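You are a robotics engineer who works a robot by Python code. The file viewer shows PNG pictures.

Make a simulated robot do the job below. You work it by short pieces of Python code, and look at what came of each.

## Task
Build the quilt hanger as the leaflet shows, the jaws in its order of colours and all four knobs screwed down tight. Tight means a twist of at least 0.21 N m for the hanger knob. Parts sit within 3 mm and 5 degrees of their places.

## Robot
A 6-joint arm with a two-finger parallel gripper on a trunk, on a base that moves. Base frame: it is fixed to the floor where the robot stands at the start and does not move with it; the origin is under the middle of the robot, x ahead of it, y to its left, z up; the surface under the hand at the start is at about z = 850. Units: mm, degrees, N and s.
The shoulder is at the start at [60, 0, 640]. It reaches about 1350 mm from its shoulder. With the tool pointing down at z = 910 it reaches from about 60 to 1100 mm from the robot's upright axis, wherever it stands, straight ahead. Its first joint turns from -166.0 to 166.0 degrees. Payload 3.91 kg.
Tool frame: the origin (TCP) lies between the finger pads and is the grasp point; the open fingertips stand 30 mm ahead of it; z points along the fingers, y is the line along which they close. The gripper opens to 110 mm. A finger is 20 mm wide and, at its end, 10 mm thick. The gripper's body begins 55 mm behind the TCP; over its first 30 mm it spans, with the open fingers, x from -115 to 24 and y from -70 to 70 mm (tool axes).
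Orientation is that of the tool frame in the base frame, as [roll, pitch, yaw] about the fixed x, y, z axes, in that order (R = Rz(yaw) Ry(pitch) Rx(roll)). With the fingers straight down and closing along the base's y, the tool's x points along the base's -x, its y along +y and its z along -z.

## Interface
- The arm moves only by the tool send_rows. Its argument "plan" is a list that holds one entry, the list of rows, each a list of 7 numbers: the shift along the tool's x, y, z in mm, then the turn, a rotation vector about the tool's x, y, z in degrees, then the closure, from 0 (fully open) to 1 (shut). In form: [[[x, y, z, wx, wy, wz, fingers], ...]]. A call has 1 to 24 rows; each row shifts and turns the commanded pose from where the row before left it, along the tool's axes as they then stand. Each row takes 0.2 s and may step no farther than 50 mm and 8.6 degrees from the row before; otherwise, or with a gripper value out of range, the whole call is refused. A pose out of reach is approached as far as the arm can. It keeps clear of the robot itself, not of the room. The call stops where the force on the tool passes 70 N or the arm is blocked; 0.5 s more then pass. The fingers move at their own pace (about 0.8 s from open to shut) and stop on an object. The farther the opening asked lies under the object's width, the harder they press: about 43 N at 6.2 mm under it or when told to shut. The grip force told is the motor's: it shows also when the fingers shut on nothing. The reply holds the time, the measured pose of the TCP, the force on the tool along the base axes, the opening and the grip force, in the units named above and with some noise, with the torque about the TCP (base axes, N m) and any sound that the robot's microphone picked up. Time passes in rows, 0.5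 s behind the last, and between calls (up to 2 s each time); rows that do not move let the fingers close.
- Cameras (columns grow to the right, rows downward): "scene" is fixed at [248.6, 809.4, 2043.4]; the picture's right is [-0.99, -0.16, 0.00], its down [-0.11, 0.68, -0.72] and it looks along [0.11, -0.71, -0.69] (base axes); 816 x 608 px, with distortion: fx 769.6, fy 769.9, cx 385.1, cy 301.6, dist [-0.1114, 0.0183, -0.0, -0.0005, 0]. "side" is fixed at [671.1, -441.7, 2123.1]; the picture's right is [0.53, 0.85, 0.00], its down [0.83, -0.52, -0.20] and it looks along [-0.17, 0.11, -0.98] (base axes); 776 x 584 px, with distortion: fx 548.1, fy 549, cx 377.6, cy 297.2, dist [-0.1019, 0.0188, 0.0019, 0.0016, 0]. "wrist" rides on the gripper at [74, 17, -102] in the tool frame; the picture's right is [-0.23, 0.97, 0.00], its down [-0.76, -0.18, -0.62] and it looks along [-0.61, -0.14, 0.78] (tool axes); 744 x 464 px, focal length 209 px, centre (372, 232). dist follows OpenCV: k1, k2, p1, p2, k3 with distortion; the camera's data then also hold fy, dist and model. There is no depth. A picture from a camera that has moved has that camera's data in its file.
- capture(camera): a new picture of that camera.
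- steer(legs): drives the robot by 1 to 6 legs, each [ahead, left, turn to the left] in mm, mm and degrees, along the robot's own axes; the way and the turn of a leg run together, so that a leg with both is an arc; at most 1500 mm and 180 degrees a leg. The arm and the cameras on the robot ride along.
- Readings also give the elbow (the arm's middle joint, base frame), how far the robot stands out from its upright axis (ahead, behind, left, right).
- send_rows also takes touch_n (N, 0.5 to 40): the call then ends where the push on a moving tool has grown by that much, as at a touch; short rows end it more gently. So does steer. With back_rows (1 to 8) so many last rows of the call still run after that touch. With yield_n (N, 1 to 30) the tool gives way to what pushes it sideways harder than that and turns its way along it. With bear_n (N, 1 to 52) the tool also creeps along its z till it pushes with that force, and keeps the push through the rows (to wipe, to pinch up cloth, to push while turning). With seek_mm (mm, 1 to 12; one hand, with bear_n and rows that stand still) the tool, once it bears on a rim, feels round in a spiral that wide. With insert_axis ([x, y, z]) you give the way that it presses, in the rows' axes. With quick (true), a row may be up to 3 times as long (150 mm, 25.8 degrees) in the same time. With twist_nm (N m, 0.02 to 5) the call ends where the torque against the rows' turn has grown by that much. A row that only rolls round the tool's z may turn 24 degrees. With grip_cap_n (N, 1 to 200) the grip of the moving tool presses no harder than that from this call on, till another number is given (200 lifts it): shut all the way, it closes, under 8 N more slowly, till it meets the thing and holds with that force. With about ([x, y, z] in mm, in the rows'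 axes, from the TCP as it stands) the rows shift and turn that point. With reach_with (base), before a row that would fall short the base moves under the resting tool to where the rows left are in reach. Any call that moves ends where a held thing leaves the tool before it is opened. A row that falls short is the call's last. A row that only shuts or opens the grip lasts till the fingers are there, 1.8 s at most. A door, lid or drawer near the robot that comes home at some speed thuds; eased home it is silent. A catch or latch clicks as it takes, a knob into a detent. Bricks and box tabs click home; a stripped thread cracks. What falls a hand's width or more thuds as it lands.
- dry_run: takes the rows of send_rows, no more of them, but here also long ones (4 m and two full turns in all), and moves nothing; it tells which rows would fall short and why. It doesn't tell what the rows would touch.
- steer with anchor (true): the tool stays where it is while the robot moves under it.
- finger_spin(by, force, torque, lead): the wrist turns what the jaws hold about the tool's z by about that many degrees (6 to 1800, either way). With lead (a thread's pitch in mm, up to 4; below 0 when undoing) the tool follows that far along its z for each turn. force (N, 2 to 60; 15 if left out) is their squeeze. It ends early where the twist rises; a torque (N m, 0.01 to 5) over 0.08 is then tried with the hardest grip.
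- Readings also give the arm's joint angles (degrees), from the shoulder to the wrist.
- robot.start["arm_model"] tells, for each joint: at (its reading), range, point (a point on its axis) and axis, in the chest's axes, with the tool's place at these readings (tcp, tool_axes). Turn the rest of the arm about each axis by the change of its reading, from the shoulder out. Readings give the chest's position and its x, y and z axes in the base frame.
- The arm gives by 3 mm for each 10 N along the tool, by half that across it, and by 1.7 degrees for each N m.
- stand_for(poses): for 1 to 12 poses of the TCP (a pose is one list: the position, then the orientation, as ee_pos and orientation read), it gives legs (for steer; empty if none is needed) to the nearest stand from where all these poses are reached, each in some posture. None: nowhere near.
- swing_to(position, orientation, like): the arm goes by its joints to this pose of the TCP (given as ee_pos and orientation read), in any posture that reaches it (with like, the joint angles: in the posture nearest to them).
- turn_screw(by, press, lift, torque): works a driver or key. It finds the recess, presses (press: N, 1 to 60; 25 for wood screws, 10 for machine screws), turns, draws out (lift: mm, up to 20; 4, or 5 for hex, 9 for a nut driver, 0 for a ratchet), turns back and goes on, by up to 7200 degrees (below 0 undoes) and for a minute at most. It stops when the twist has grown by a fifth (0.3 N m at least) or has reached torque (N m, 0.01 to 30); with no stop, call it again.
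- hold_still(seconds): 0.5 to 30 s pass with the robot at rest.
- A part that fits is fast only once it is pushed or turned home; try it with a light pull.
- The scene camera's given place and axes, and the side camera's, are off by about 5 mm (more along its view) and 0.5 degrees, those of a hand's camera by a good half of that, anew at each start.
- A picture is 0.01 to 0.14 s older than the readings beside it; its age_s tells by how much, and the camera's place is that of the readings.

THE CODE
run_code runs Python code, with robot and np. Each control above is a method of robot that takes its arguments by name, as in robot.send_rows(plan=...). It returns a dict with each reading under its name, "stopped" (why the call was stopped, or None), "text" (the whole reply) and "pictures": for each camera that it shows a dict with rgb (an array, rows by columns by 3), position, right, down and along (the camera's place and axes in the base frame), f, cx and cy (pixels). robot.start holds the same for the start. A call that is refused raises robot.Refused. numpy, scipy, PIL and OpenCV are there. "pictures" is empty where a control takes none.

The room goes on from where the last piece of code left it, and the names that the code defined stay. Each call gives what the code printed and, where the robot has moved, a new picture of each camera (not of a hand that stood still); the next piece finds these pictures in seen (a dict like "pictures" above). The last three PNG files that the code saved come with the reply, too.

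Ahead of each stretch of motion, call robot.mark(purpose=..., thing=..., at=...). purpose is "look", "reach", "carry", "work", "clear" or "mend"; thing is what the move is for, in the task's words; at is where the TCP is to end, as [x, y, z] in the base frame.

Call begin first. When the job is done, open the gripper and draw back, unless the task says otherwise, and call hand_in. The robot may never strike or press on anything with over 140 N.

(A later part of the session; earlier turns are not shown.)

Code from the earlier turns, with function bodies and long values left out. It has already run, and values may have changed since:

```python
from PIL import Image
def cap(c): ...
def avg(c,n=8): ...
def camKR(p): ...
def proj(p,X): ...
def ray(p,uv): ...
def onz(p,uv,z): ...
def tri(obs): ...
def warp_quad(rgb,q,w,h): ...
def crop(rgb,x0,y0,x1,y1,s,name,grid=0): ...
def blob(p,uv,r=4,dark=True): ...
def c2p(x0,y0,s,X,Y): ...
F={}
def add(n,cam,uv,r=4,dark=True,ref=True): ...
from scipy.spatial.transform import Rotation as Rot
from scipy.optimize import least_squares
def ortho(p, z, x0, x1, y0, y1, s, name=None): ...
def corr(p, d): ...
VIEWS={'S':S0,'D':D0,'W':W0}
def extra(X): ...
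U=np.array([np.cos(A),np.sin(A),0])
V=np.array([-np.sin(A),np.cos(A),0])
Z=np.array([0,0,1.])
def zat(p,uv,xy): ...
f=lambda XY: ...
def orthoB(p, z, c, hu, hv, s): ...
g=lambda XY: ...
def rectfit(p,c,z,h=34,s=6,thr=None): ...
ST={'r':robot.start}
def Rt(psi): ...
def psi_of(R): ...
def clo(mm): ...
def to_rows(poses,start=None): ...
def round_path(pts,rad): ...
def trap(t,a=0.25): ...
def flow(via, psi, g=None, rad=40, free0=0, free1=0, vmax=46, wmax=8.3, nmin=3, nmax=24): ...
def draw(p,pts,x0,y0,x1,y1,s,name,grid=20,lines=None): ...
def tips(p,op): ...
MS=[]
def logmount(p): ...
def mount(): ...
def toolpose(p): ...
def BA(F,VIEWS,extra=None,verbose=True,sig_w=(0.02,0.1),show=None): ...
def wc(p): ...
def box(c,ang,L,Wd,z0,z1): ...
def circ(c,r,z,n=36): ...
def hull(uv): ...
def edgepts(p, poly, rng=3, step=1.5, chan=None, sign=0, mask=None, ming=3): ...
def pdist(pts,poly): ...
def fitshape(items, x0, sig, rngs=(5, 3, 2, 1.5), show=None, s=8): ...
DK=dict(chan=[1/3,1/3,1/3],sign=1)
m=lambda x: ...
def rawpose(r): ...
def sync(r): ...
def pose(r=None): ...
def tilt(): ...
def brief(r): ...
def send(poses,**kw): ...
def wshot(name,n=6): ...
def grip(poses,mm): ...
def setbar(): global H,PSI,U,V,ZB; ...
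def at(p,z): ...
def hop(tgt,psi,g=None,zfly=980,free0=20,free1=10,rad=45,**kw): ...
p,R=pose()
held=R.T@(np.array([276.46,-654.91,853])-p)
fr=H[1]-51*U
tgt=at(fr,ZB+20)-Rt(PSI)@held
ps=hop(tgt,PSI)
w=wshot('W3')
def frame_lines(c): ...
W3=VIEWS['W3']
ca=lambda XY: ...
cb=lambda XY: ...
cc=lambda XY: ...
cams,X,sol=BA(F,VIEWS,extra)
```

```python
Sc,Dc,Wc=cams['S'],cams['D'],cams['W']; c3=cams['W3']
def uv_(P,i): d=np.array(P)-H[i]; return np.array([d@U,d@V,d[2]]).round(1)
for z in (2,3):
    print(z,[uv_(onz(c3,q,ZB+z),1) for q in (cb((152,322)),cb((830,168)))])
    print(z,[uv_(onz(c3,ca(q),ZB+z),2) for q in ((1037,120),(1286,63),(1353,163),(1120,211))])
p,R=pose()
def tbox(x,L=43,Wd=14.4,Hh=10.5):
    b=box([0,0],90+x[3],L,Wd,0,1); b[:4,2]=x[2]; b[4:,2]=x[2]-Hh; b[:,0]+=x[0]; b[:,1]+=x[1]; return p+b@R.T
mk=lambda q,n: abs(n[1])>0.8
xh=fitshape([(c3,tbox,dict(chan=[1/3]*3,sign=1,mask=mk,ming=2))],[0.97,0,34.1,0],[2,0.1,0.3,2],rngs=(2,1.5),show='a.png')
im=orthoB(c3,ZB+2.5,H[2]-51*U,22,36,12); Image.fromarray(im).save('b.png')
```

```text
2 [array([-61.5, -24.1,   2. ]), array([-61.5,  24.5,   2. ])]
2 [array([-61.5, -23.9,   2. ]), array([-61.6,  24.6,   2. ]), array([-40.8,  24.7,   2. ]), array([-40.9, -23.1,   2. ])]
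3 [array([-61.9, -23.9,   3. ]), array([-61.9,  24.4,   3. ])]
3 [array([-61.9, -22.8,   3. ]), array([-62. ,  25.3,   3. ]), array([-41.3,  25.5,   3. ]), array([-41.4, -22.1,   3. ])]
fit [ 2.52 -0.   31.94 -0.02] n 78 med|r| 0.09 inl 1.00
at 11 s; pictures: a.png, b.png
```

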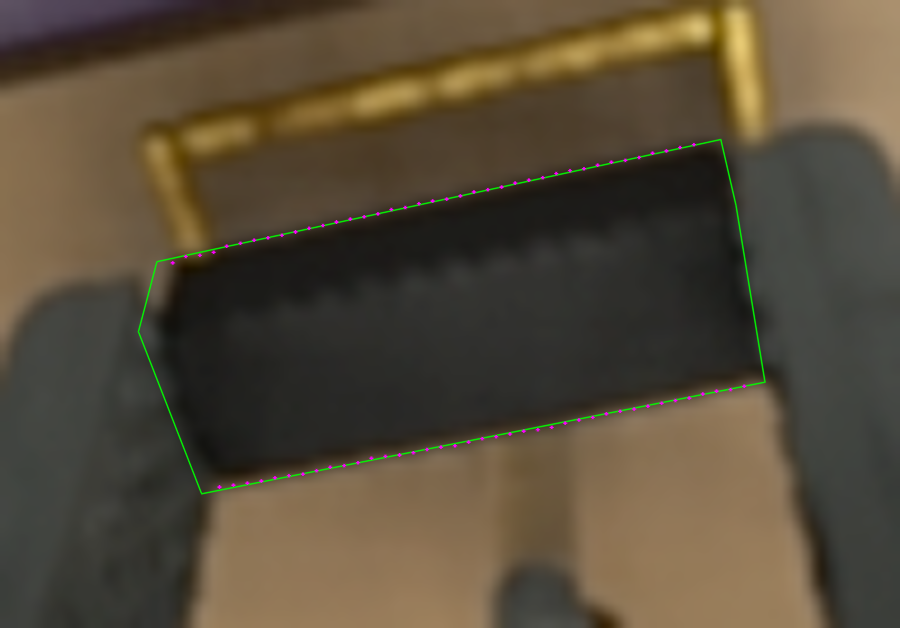

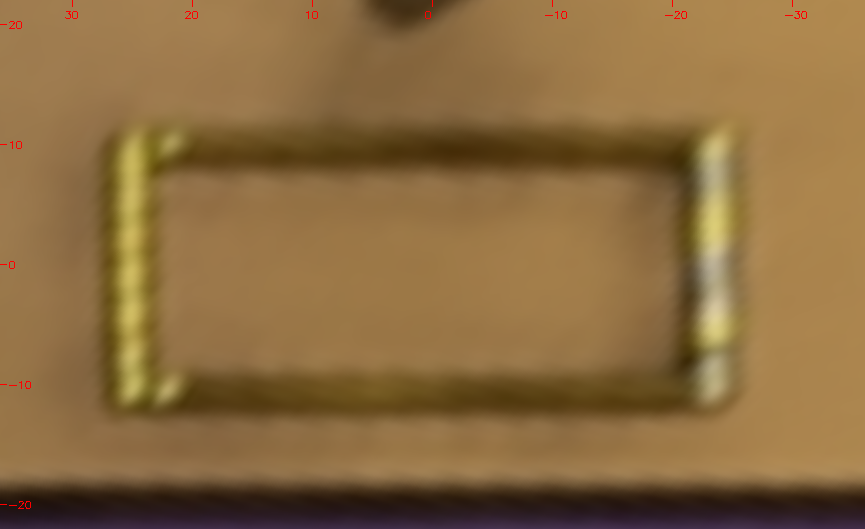

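```python
def lower(tgt,psi,g=None,lat=0.45,step=5,last=None):
    # go down to tgt, taking out the sideways error in the first part of the way
    p,R=pose(); g0=ST['g']; g=g0 if g is None else g; psi0=ST['psi']
    dz=p[2]-tgt[2]; n=max(2,int(np.ceil(abs(dz)/step))); tl=Rot.from_matrix(Rt(psi0).T@R).as_rotvec(); out=[]
    for i in range(1,n+1):
        f=i/n; h=min(1,f/lat); h=h*(2-h)
        q=p+(np.array(tgt)-p)*[h,h,f]
        out.append((q,Rt(psi0+(psi-psi0)*h)@Rot.from_rotvec(tl*(1-h)).as_matrix(),g0+(g-g0)*h))
    ST['psi_goal']=psi; return out
held=np.array([1.3,0.3,34.1])
tgt=at(H[1]-51.2*U,ZB)-Rt(PSI)@held; print(tgt)
robot.mark(purpose='carry',thing='pad',at=tgt.tolist())
r=send(lower(tgt-[0,0,3],PSI,step=3),touch_n=3)
print(pose()[0]-tgt)
w=wshot('W4')
draw(wc(w),[H[1],H[1]-26.2*U+38*Z],310,150,440,270,9,'a.png');
```

```text
[435.56  19.49 909.66]
t 13.0 ee [435.6, 18.6, 913.2] cam->tcp [435.95  18.46 915.78] psi -20.65 tilt [ 0.22 -0.03] 
   F [0.0, 0.2, 2.0] T [-0.01, -0.02, -0.03] open 42.9 grip 33.5 j7 23.2 stopped stopped in row 7: the force on the tool changed by as much as was asked; the commanded pose now lies on the row's line, as far along as the tool got
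   > stopped in row 7: the force on the tool changed by as much as was asked; the commanded pose now lies on the row's line, as far along as the tool got
   aim err [ 0.39 -1.03  9.12]
[ 0.39 -1.03  6.12]
at 13 s; pictures: scene, wrist, side, a.png
```

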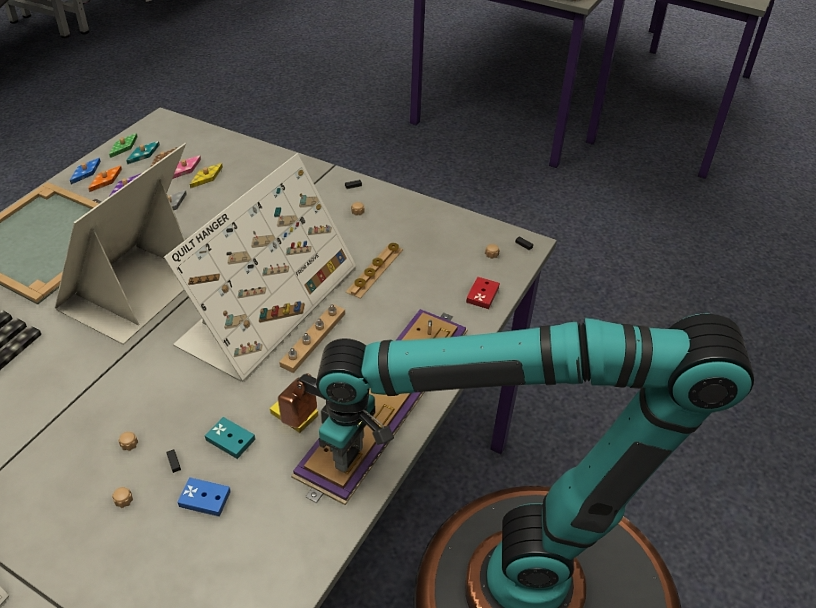

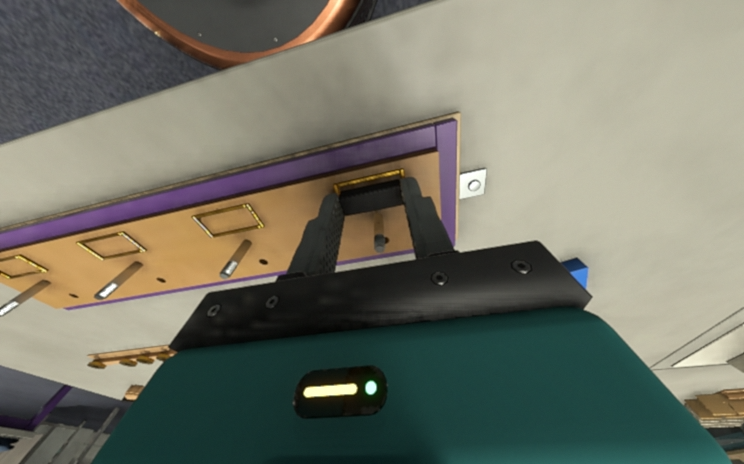

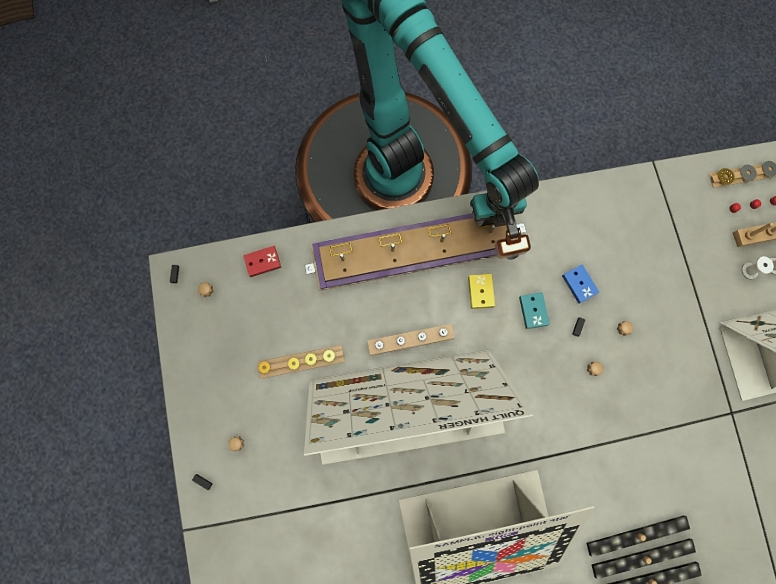

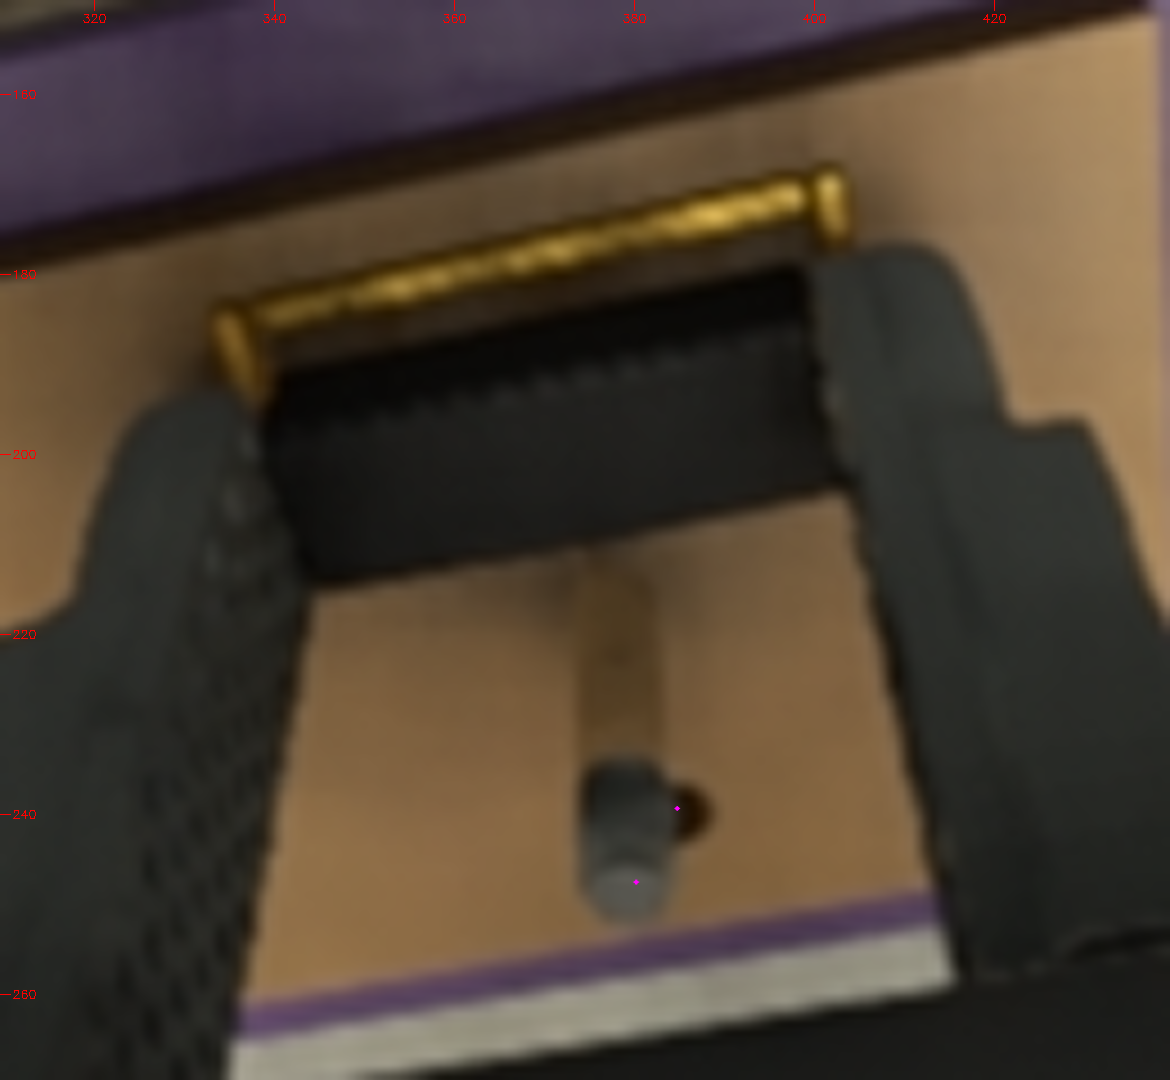

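```python
S2=avg('scene',8); Sc2=dict(Sc); Sc2['rgb']=S2['rgb']
W4=VIEWS['W4']
for n in ('h2','h3','h4'):
    F[n]['W4']=blob(W4,proj(wc(W4),X[n])[0],7); print(n,F[n]['W4']-proj(wc(W4),X[n])[0])
x4=fitshape([(cams['W1'],m,DK),(cams['W2'],m,DK),(Dc,m,DK),(Sc2,m,DK)],[141.5,-688,145.3,44,15,853,10],[5,5,5,2,2,5,2],show='b.png')
x4=fitshape([(cams['W1'],m,DK),(cams['W2'],m,DK)],[141.5,-688,145.3,44,15,853,10],[5,5,5,2,2,5,2])
x2=fitshape([(cams['W1'],m,DK),(Wc,m,DK),(Sc,m,DK)],[276.5,-656,44.6,44,15,853,10],[5,5,5,2,2,5,2])
x1=fitshape([(Dc,m,DK),(Wc,m,DK),(Sc,m,DK)],[759,63,123,44,15,853,10],[5,5,5,2,2,5,2])
print(cap('wrist')['position'],W4['position'])
print([ (mm[0]).round(1).tolist() for mm in MS])
```

```text
h2 [-1.02  0.36]
h3 [-0.9   0.45]
h4 [-1.07  0.32]
fit [ 140.64 -689.01  145.14   42.8    14.47  852.43   10.72] n 348 med|r| 0.05 inl 0.98
fit [ 140.59 -689.06  145.14   42.82   14.43  852.32   10.77] n 291 med|r| 0.05 inl 0.97
fit [ 276.3  -654.89   44.69   43.     14.54  852.75   11.02] n 155 med|r| 0.09 inl 0.95
fit [759.55  64.36 124.49  43.08  15.93 854.7    8.62] n 96 med|r| 0.10 inl 1.00
[ 372.8   59.7 1018.4] [ 372.8   59.7 1018.4]
[[74.5, 16.7, -103.0], [73.2, 16.8, -102.9], [73.3, 16.1, -103.9], [74.2, 17.3, -103.7], [73.5, 16.6, -105.0]]
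at 13 s; pictures: none, as the robot has not moved
```

```python
for i in range(4):
    r=robot.hold_still(seconds=0.5); c=cap('wrist'); t,Rr=toolpose(c)
    print(r['t'],r['ee_pos'],r['orientation'],t,Rot.from_matrix(Rr).as_euler('xyz',degrees=True),r['contact_force'],r['ft_torque'],r['joint angles'],[l for l in r['text'].split('\n') if 'mean' in l])
print(ST['r']['orientation'],ST['r']['joint angles'])
```

```text
13.5 [435.5, 18.6, 913.2] [179.8, -0.1, 159.3] [435.73  18.38 915.82] [179.77  -0.01 159.37] [0.4, 0.2, 0.5] [-0.03, 0.01, 0.02] [-2.7, -20.7, 0.0, 125.1, 0.3, 75.6, 23.2] ['mean force: [0.32, 0.04, 0.94]']
14.0 [435.4, 18.5, 913.2] [179.8, -0.1, 159.3] [435.7   18.37 915.81] [179.78  -0.02 159.36] [-0.1, 1.0, 1.1] [-0.02, 0.01, -0.01] [-2.7, -20.7, 0.0, 125.1, 0.3, 75.6, 23.2] ['mean force: [0.09, 0.63, 0.54]']
14.5 [435.4, 18.5, 913.2] [179.8, -0.1, 159.3] [435.69  18.36 915.8 ] [179.78  -0.03 159.36] [0.3, -0.2, 0.5] [-0.03, -0.02, 0.03] [-2.7, -20.7, 0.0, 125.1, 0.3, 75.6, 23.2] ['mean force: [0.45, -0.01, 0.47]']
15.1 [435.4, 18.5, 913.2] [179.8, -0.1, 159.3] [435.67  18.35 915.8 ] [179.79  -0.03 159.35] [-0.9, -0.7, 1.0] [-0.01, 0.02, -0.02] [-2.7, -20.7, 0.0, 125.1, 0.3, 75.6, 23.2] ['mean force: [0.24, 0.17, 0.11]']
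[179.8, -0.1, 159.3] [-2.7, -20.7, 0.0, 125.1, 0.3, 75.6, 23.2]
at 15 s; pictures: scene, wrist, side
```

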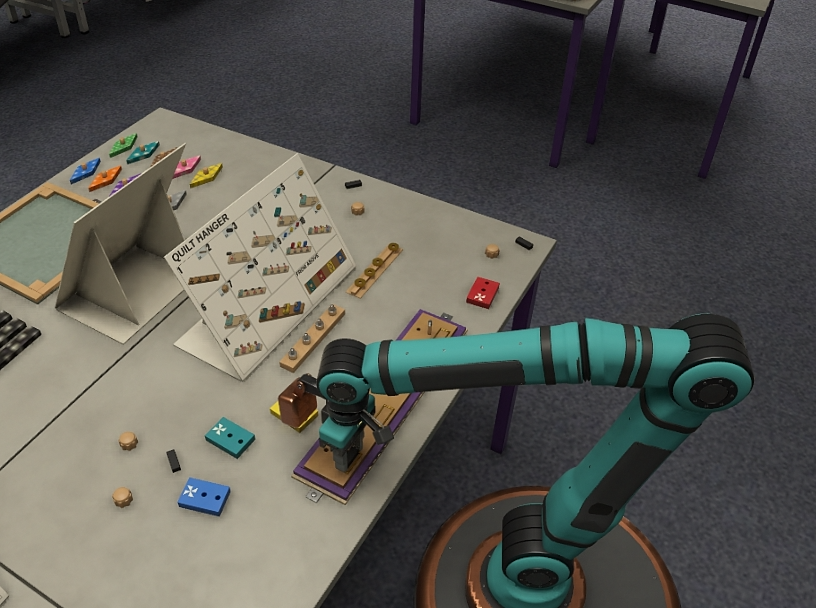

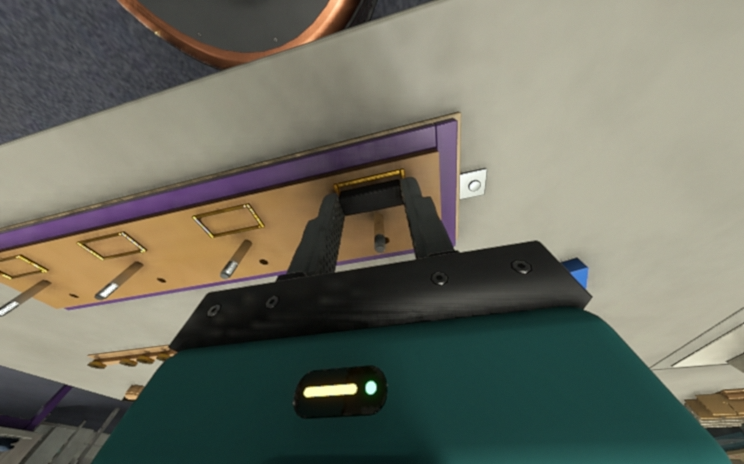

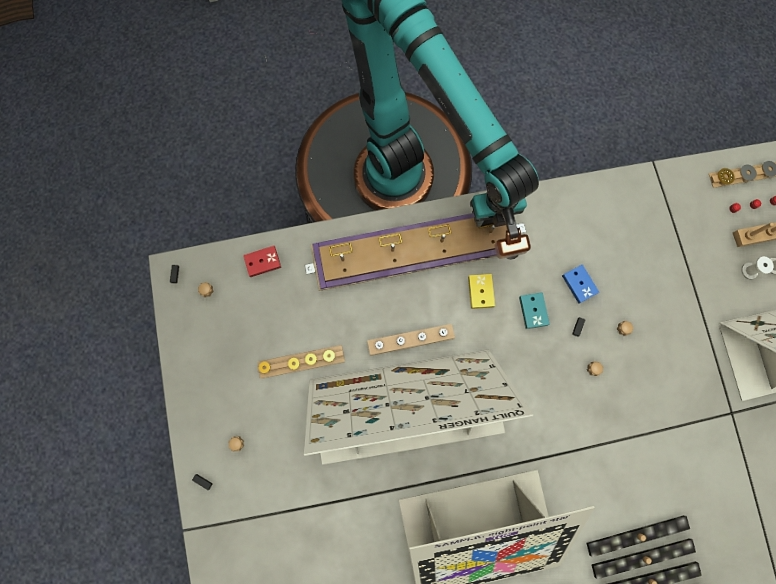

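```python
sync(r); w=wshot('W4',10); W4=w
crop(w['rgb'],0,185,300,320,5,'a.png',20)
crop(w['rgb'],325,160,495,260,8,'b.png',10)
crop(W3['rgb'],325,150,495,250,8,'c.png',10)
```

```text
at 15 s; pictures: a.png, b.png, c.png
```

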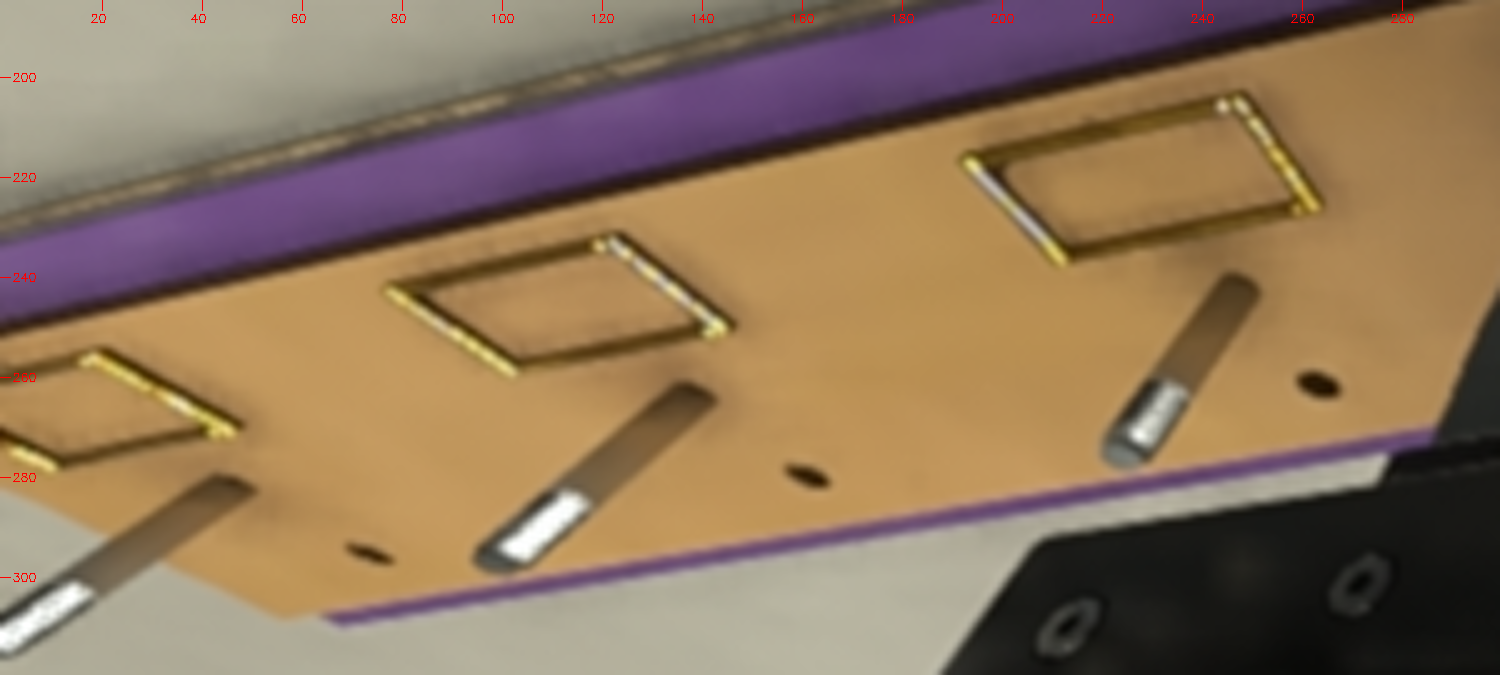

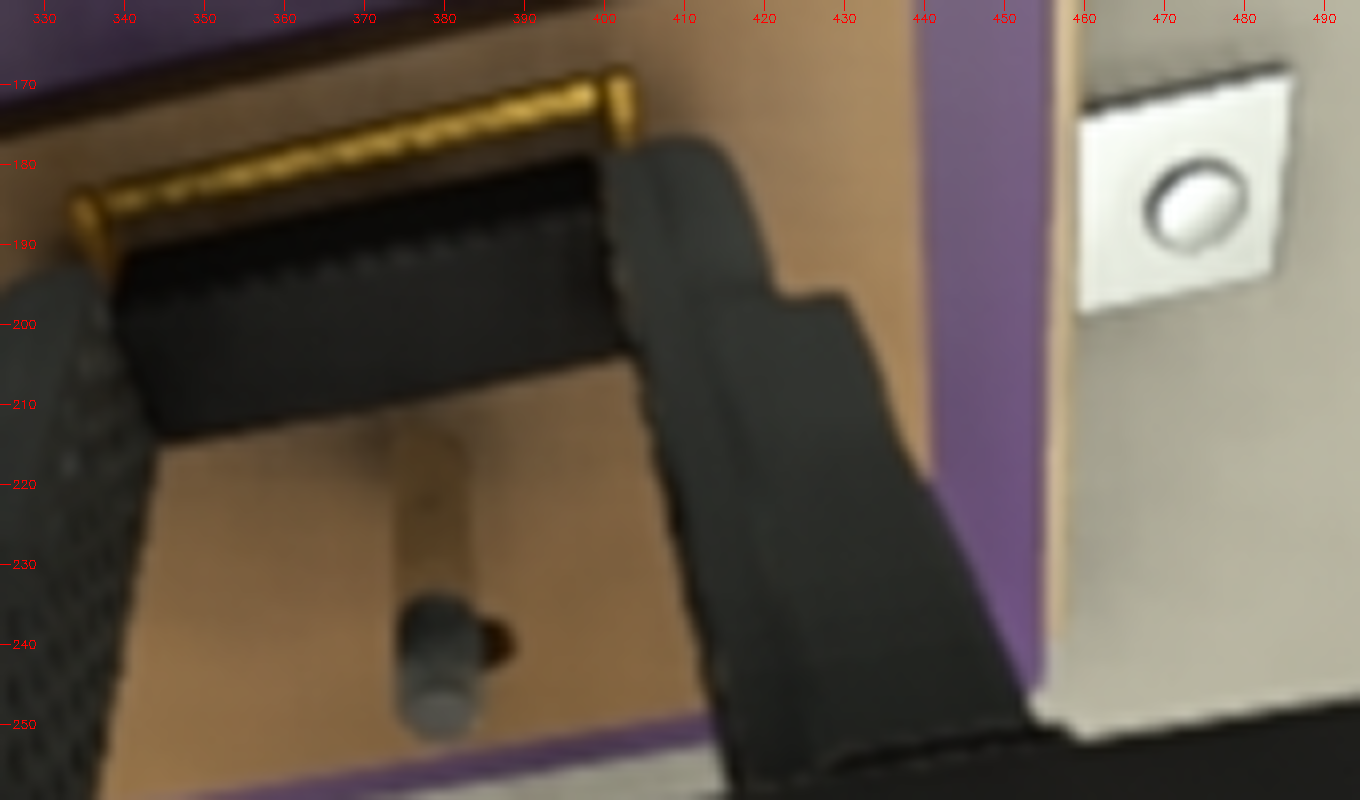

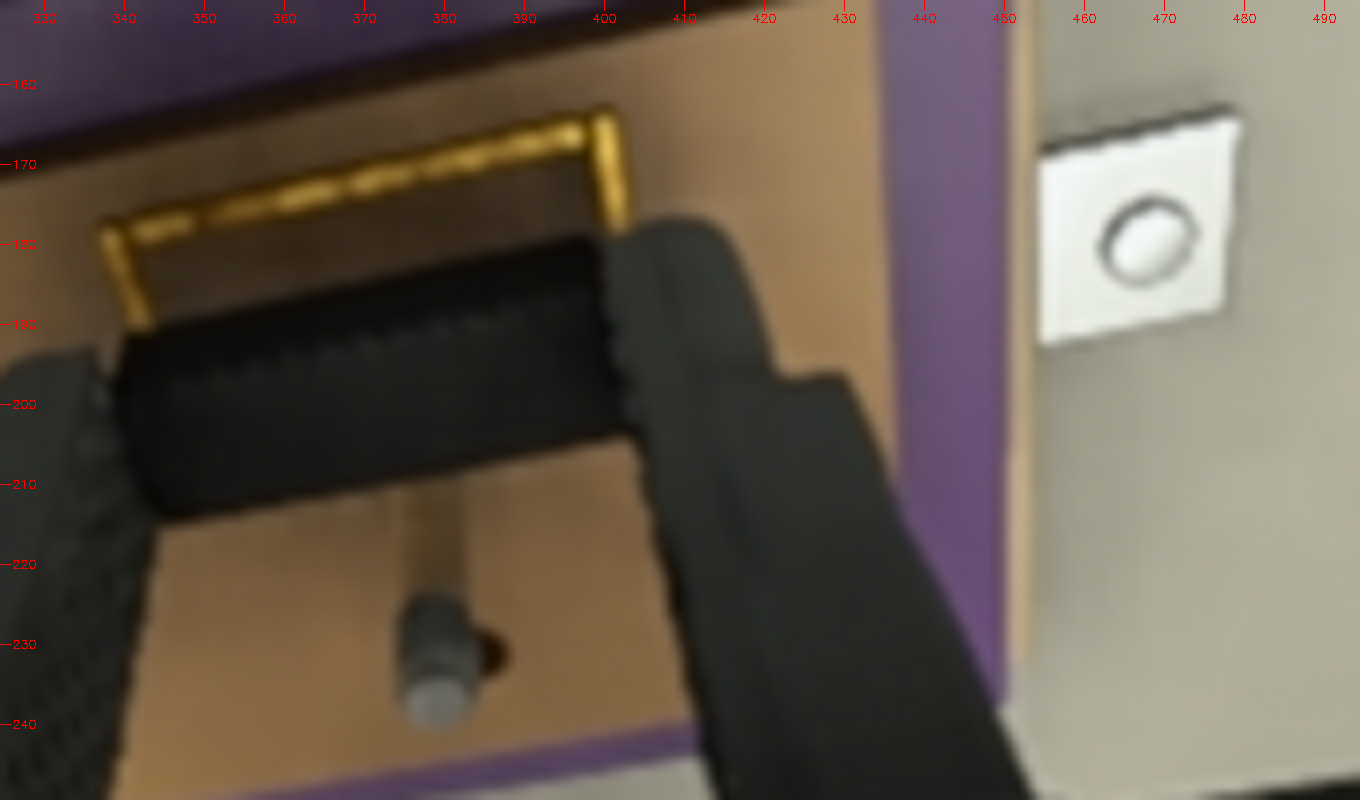

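```python
ca=lambda XY:np.array(c2p(0,185,5,*XY)); cb=lambda XY:np.array(c2p(325,160,8,*XY)); cc=lambda XY:np.array(c2p(325,150,8,*XY))
for n in ('h2','h3','h4'): F[n]['W4']=blob(W4,proj(wc(W4),X[n])[0],7)
F['h1']['W4']=cb((483,644)); F['s1']['W4']=cb((438,714)); F['s2']['W4']=ca((1125,456)); F['s3']['W4']=ca((496,562)); F['tabL']['W4']=cb((1196,205))
F['h1']['W3']=cc((478,654)); F['s1']['W3']=cc((438,703)); F['tabL']['W3']=cc((1149,241))
F['tabLa']={'W3':cc((1243,116)),'W4':cb((1296,73))}; F['tabLb']={'W3':cc((1226,309)),'W4':cb((1276,275))}
F['f1a']={'W3':cc((110,234)),'W4':cb((85,203))}; F['f1b']={'W3':cc((604,122)),'W4':cb((621,83))}
def pnp(p,pts,uvs,sr=0.15,stt=1.5):
    base=wc(p)
    def res(d): return np.concatenate([((proj(corr(base,d),pts)-uvs)/0.25).ravel(),d[:3]/sr,d[3:]/stt])
    so=least_squares(res,np.zeros(6),loss='soft_l1',f_scale=2); c=corr(base,so.x)
    return c,so
def tool_from(c,p):
    # tool pose implied by refined camera c of view p
    t,Rr=toolpose(p); K,R0,_,C0=camKR(wc(p)); K,R1,_,C1=camKR(c)
    dR=R1.T@R0; return C1+dR@(t-C0),dR@Rr
for v in ('W3','W4'):
    ns=[n for n in X if v in F[n]]
    c,so=pnp(VIEWS[v],[X[n] for n in ns],np.array([F[n][v] for n in ns])); t,Rr=tool_from(c,VIEWS[v])
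    print(v,so.x,(so.fun[:-6]*0.25).round(1),t,Rot.from_matrix(Rr).as_euler('xyz',degrees=True),toolpose(VIEWS[v])[0])
    print([uv_(onz(c,F[n][v],ZB+2.5),1) for n in ('f1a','f1b')])
    cams[v]=c
```

```text
W3 [ 0.13 -0.04  0.03 -0.31 -0.58  0.19] [-0.3  0.1  0.1  0.2 -0.1  0.1 -0.1  0.1  0.   0.1  0.2 -0.2 -0.1 -0.1 -0.1 -0.1  0.1 -0.1] [434.2   19.84 929.12] [-179.8     0.29  159.37] [434.42  19.98 929.46]
[array([-61.8, -24.2,   2.5]), array([-61.9,  24.2,   2.5])]
W4 [ 0.04  0.02  0.02  0.71 -0.61  0.76] [-0.6 -0.   0.1  0.2 -0.3  0.  -0.1  0.2  0.  -0.   0.5 -0.  -0.2  0.   0.4 -0.4] [436.06  18.89 914.86] [179.82  -0.01 159.35] [435.63  18.37 915.78]
[array([-61.9, -23.9,   2.5]), array([-61.9,  24.5,   2.5])]
at 15 s; pictures: none, as the robot has not moved
```

```python
c=cams['W4']
for z in (3,4,5):
    print(z,'near bottom edge',[uv_(onz(c,cb(q),ZB+z),1) for q in ((124,254),(594,151))],'far top edge',[uv_(onz(c,cb(q),ZB+z+10.8),1) for q in ((160,445),(634,355))])
# frame profile from W3/W4/D
for v in ('W3','W4'):
    Image.fromarray(np.hstack([orthoB(cams[v],ZB+z,H[2]-51.2*U,18,32,10) for z in (0,3)])).save('a.png' if v=='W3' else 'b.png')
t,Rr=tool_from(c,W4); print(uv_(t,1))
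```

```text
3 near bottom edge [array([-56.5, -22. ,   3. ]), array([-56.5,  21.3,   3. ])] far top edge [array([-42.4, -22. ,  13.8]), array([-41.9,  21.5,  13.8])]
4 near bottom edge [array([-57. , -21.7,   4. ]), array([-57. ,  21.3,   4. ])] far top edge [array([-43. , -21.7,  14.8]), array([-42.5,  21.5,  14.8])]
5 near bottom edge [array([-57.5, -21.5,   5. ]), array([-57.5,  21.3,   5. ])] far top edge [array([-43.7, -21.4,  15.8]), array([-43.1,  21.5,  15.8])]
[-49.2  -0.7  39.3]
at 15 s; pictures: a.png, b.png
```

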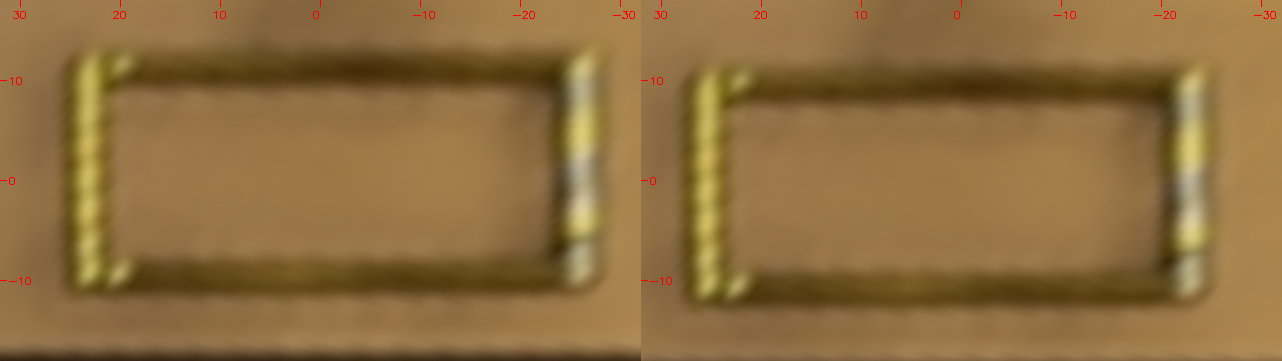

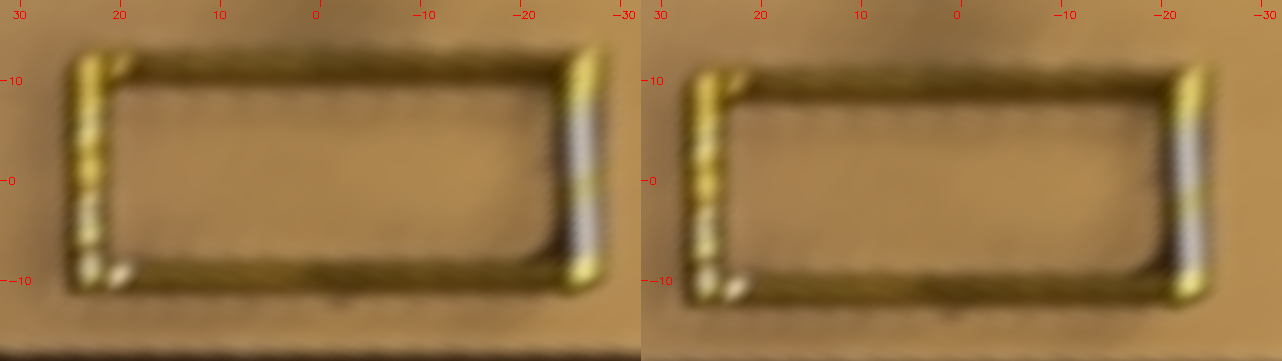

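```python
p,R=pose(); d=-1.7*U+0.3*V; G=ST['g']
ps=[(p+d+0.3*Z,R,G)]+[(p+d-k*Z,R,G) for k in (1,2.5,4,5.5)]
robot.mark(purpose='carry',thing='pad',at=(p+d-3*Z).tolist())
r=send(ps,touch_n=4)
w=wshot('W5')
crop(w['rgb'],325,160,495,260,8,'b.png',10)
```

```text
t 16.4 ee [433.2, 19.5, 913.2] cam->tcp [433.64  19.12 915.07] psi -20.64 tilt [ 0.34 -0.01] 
   F [0.2, 0.3, 0.9] T [-0.01, 0.03, 0.0] open 42.9 grip 33.7 j7 23.3 stopped stopped in row 4: the force on the tool changed by as much as was asked; the commanded pose now lies on the row's line, as far along as the tool got
   > stopped in row 4: the force on the tool changed by as much as was asked; the commanded pose now lies on the row's line, as far along as the tool got
   aim err [-0.5  -0.13  4.79]
at 16 s; pictures: scene, wrist, side, b.png
```

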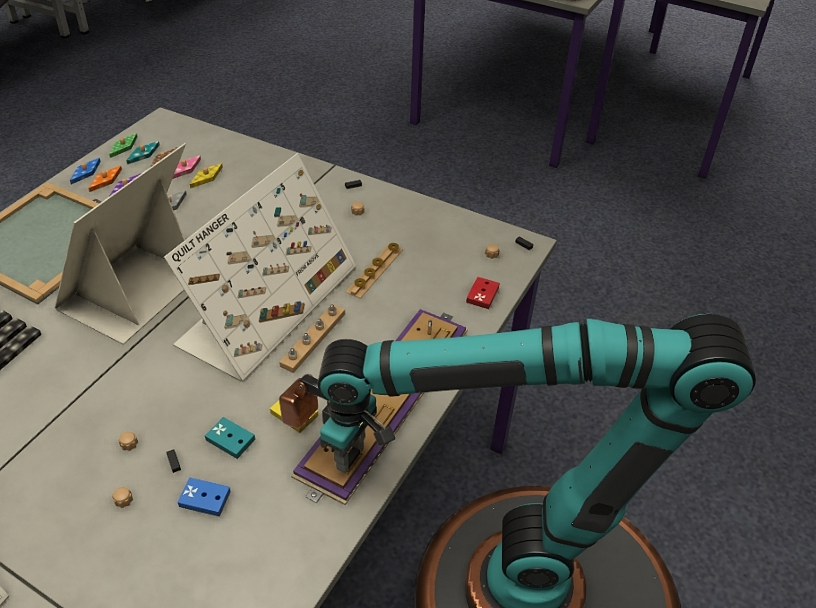

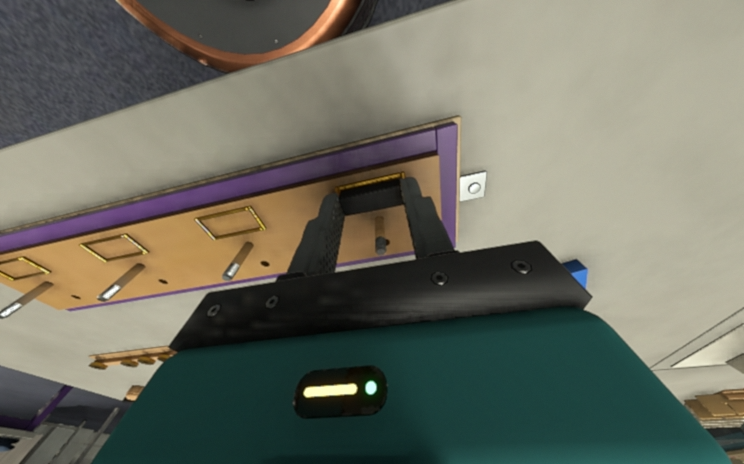

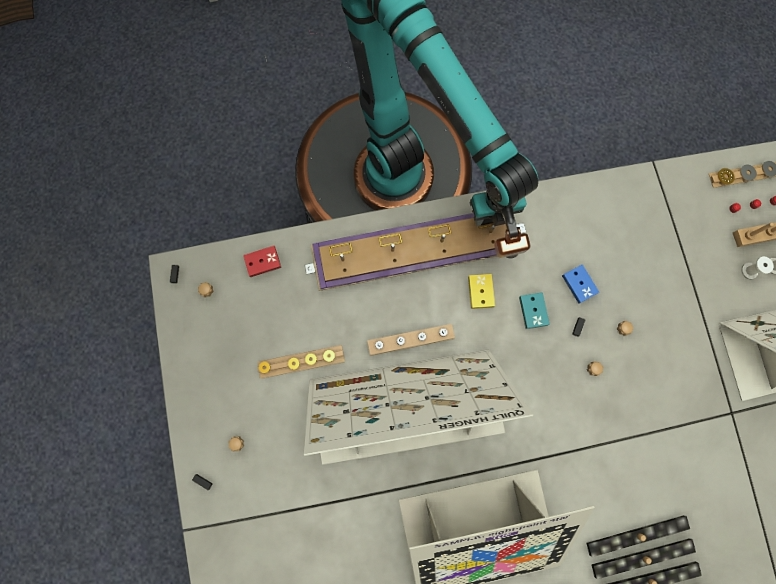

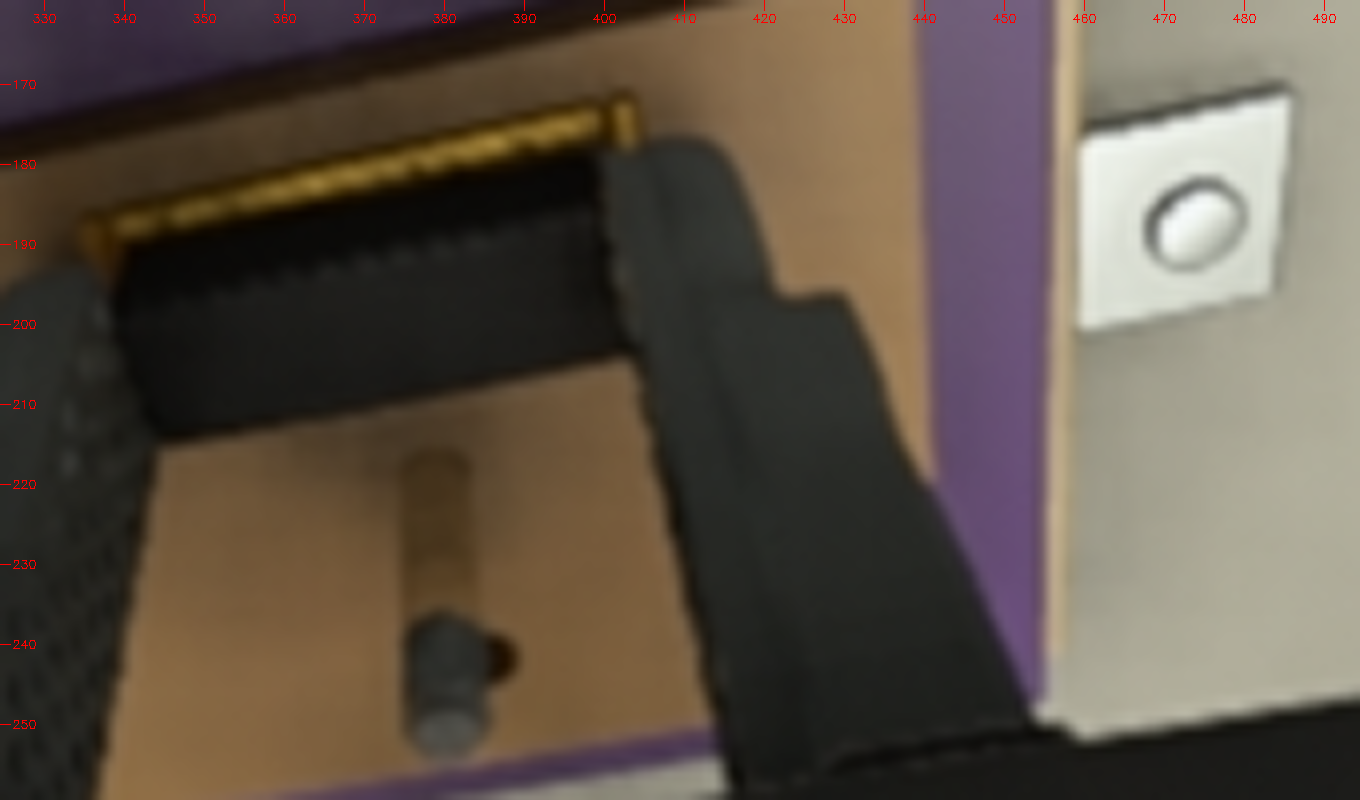

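```python
W5=w
for n in ('h2','h3','h4'): F[n]['W5']=blob(W5,proj(wc(W5),X[n])[0],7)
F['h1']['W5']=cb((486,660)); F['s1']['W5']=cb((446,733)); F['tabL']['W5']=cb((1196,224)); F['tabLa']['W5']=cb((1295,91)); F['tabLb']['W5']=cb((1276,295)); F['f1a']['W5']=cb((98,231)); F['f1b']['W5']=cb((622,109))
v='W5'; ns=[n for n in X if v in F[n]]
c,so=pnp(VIEWS[v],[X[n] for n in ns],np.array([F[n][v] for n in ns])); t,Rr=tool_from(c,VIEWS[v]); cams[v]=c
print(v,so.x,(so.fun[:-6]*0.25).round(1),t,uv_(t,1),Rot.from_matrix(Rr).as_euler('xyz',degrees=True))
print([uv_(onz(c,F[n][v],ZB+2.5),1) for n in ('f1a','f1b')])
for z in (0,3,4,5):
    print(z,'near bottom edge',[uv_(onz(c,cb(q),ZB+z),1) for q in ((124,254),(594,151))],'far top edge',[uv_(onz(c,cb(q),ZB+z+10.8),1) for q in ((160,445),(634,355))])
def gam(rgb,g=0.55): return (255*(rgb/255.)**g).astype(np.uint8)
w=wshot('W5',20)
crop(gam(w['rgb']),325,165,415,225,14,'a.png',10)
S3=avg('scene',12); crop(gam(S3['rgb'],0.7),315,430,385,490,16,'b.png',10)
crop(gam(W3['rgb']),200,190,280,240,16,'c.png',10)
```

```text
W5 [ 0.04  0.15  0.1   0.9  -0.28  0.14] [-0.4 -0.1 -0.   0.  -0.   0.1  0.   0.   0.   0.1  0.3 -0. ] [433.9   19.64 914.84] [-51.5  -0.7  39.3] [179.86  -0.11 159.35]
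[array([-61.3, -23.8,   2.5]), array([-61.8,  24.2,   2.5])]
0 near bottom edge [array([-57.3, -23. ,  -0. ]), array([-57.4,  21.3,  -0. ])] far top edge [array([-42.8, -23. ,  10.8]), array([-42.2,  21.6,  10.8])]
3 near bottom edge [array([-58.8, -22.1,   3. ]), array([-58.8,  21.2,   3. ])] far top edge [array([-44.7, -22.1,  13.8]), array([-44.1,  21.4,  13.8])]
4 near bottom edge [array([-59.2, -21.8,   4. ]), array([-59.3,  21.2,   4. ])] far top edge [array([-45.3, -21.8,  14.8]), array([-44.8,  21.4,  14.8])]
5 near bottom edge [array([-59.7, -21.6,   5. ]), array([-59.7,  21.2,   5. ])] far top edge [array([-45.9, -21.5,  15.8]), array([-45.4,  21.4,  15.8])]
at 16 s; pictures: a.png, b.png, c.png
```

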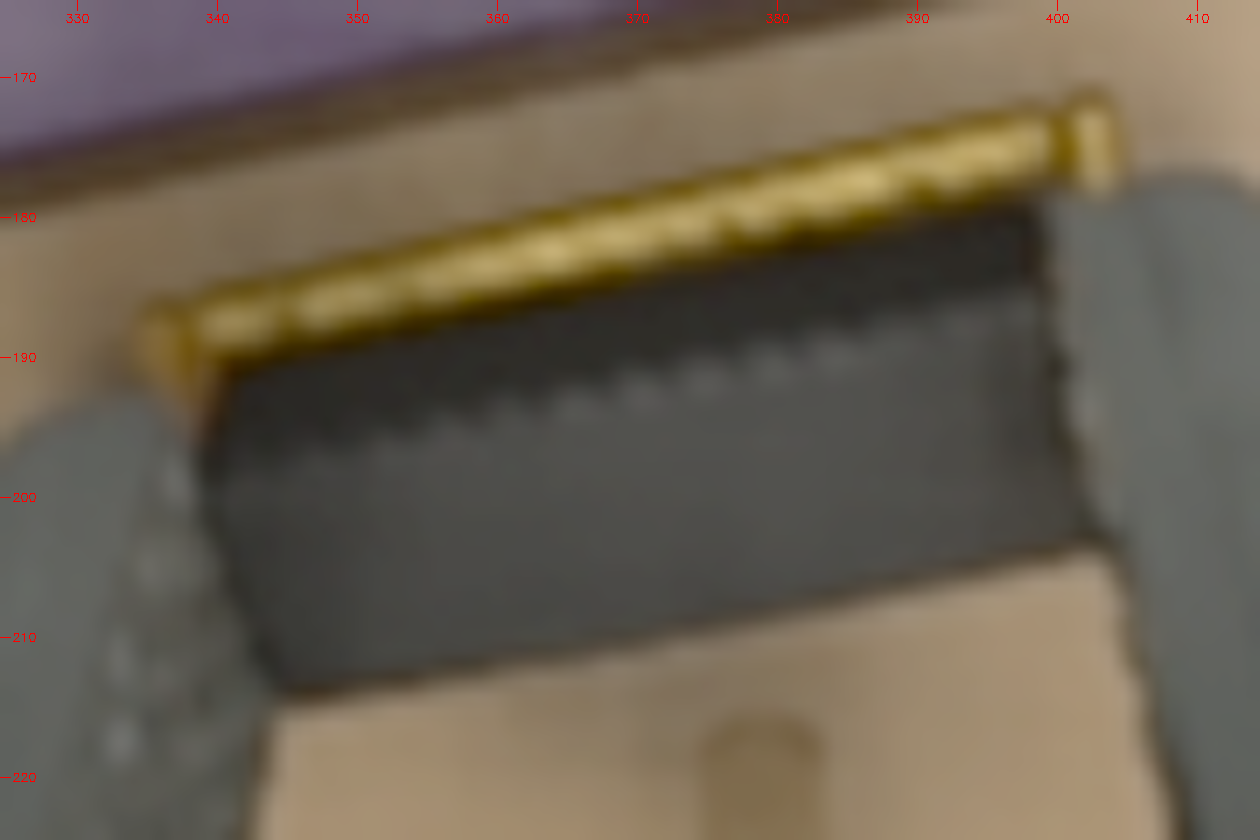

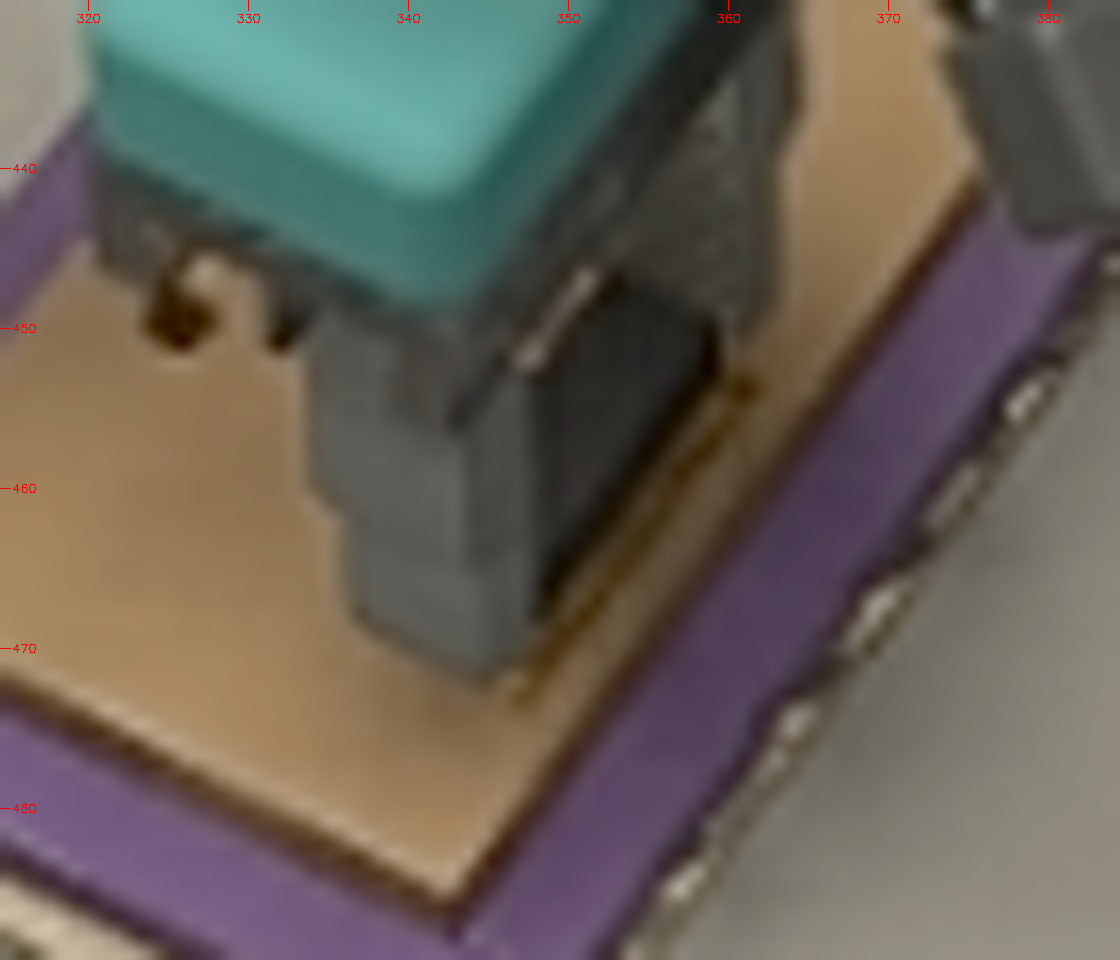

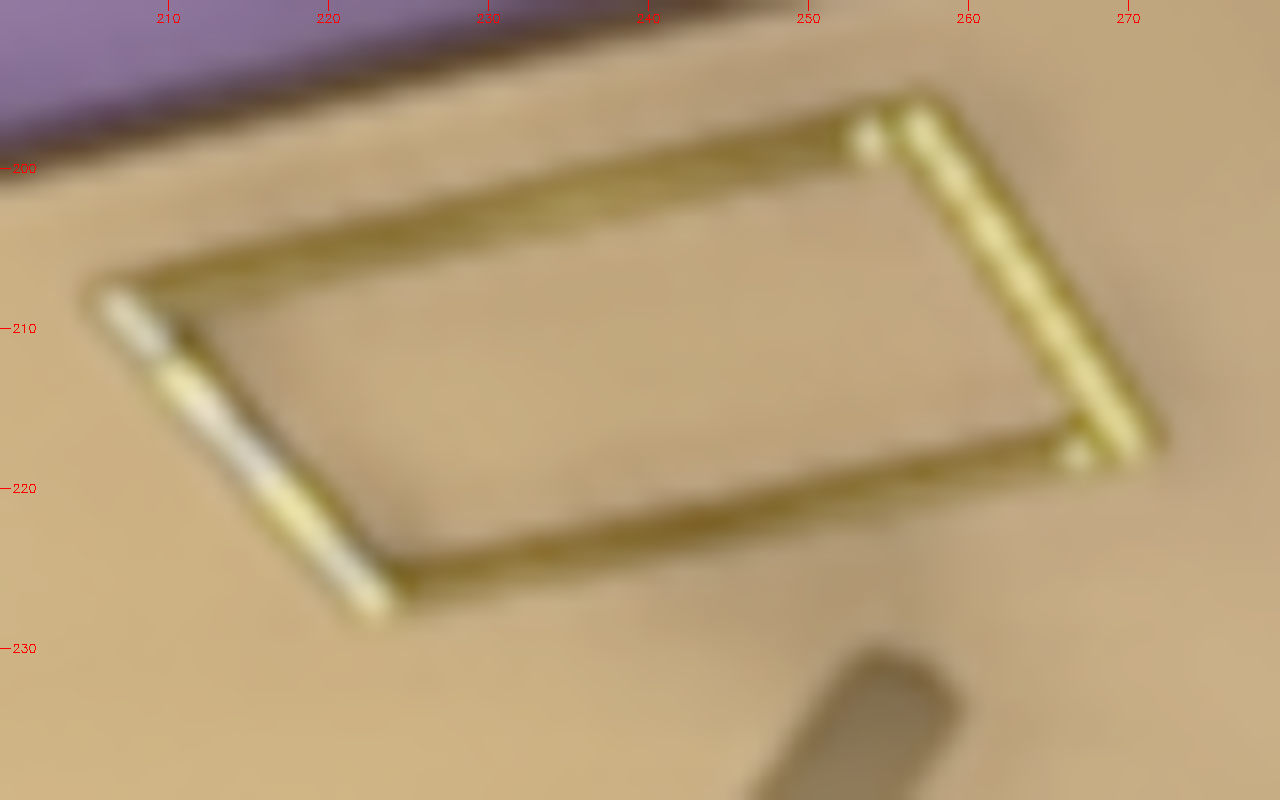

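```python
p,R=pose(); d=0.5*U+0.7*V; G=ST['g']
ps=[(p+d+0.5*Z,R,G)]+[(p+d-k*Z,R,G) for k in (1.5,3.5,3.5,3.5,3.5)]
robot.mark(purpose='work',thing='pad',at=(p+d-3*Z).tolist())
r=send(ps)
w=wshot('W6',10)
crop(gam(w['rgb'],0.7),325,160,495,260,8,'b.png',10)
```

```text
t 17.6 ee [433.9, 20.0, 911.8] cam->tcp [434.3   20.23 911.45] psi -20.72 tilt [0.34 0.  ] 
   F [0.7, 0.2, 1.2] T [0.0, 0.0, 0.0] open 42.9 grip 33.7 j7 23.4 stopped None
   > mean force: [-0.31, 0.18, 0.76]
   aim err [-0.05  0.63 -0.12]
at 18 s; pictures: scene, wrist, side, b.png
```

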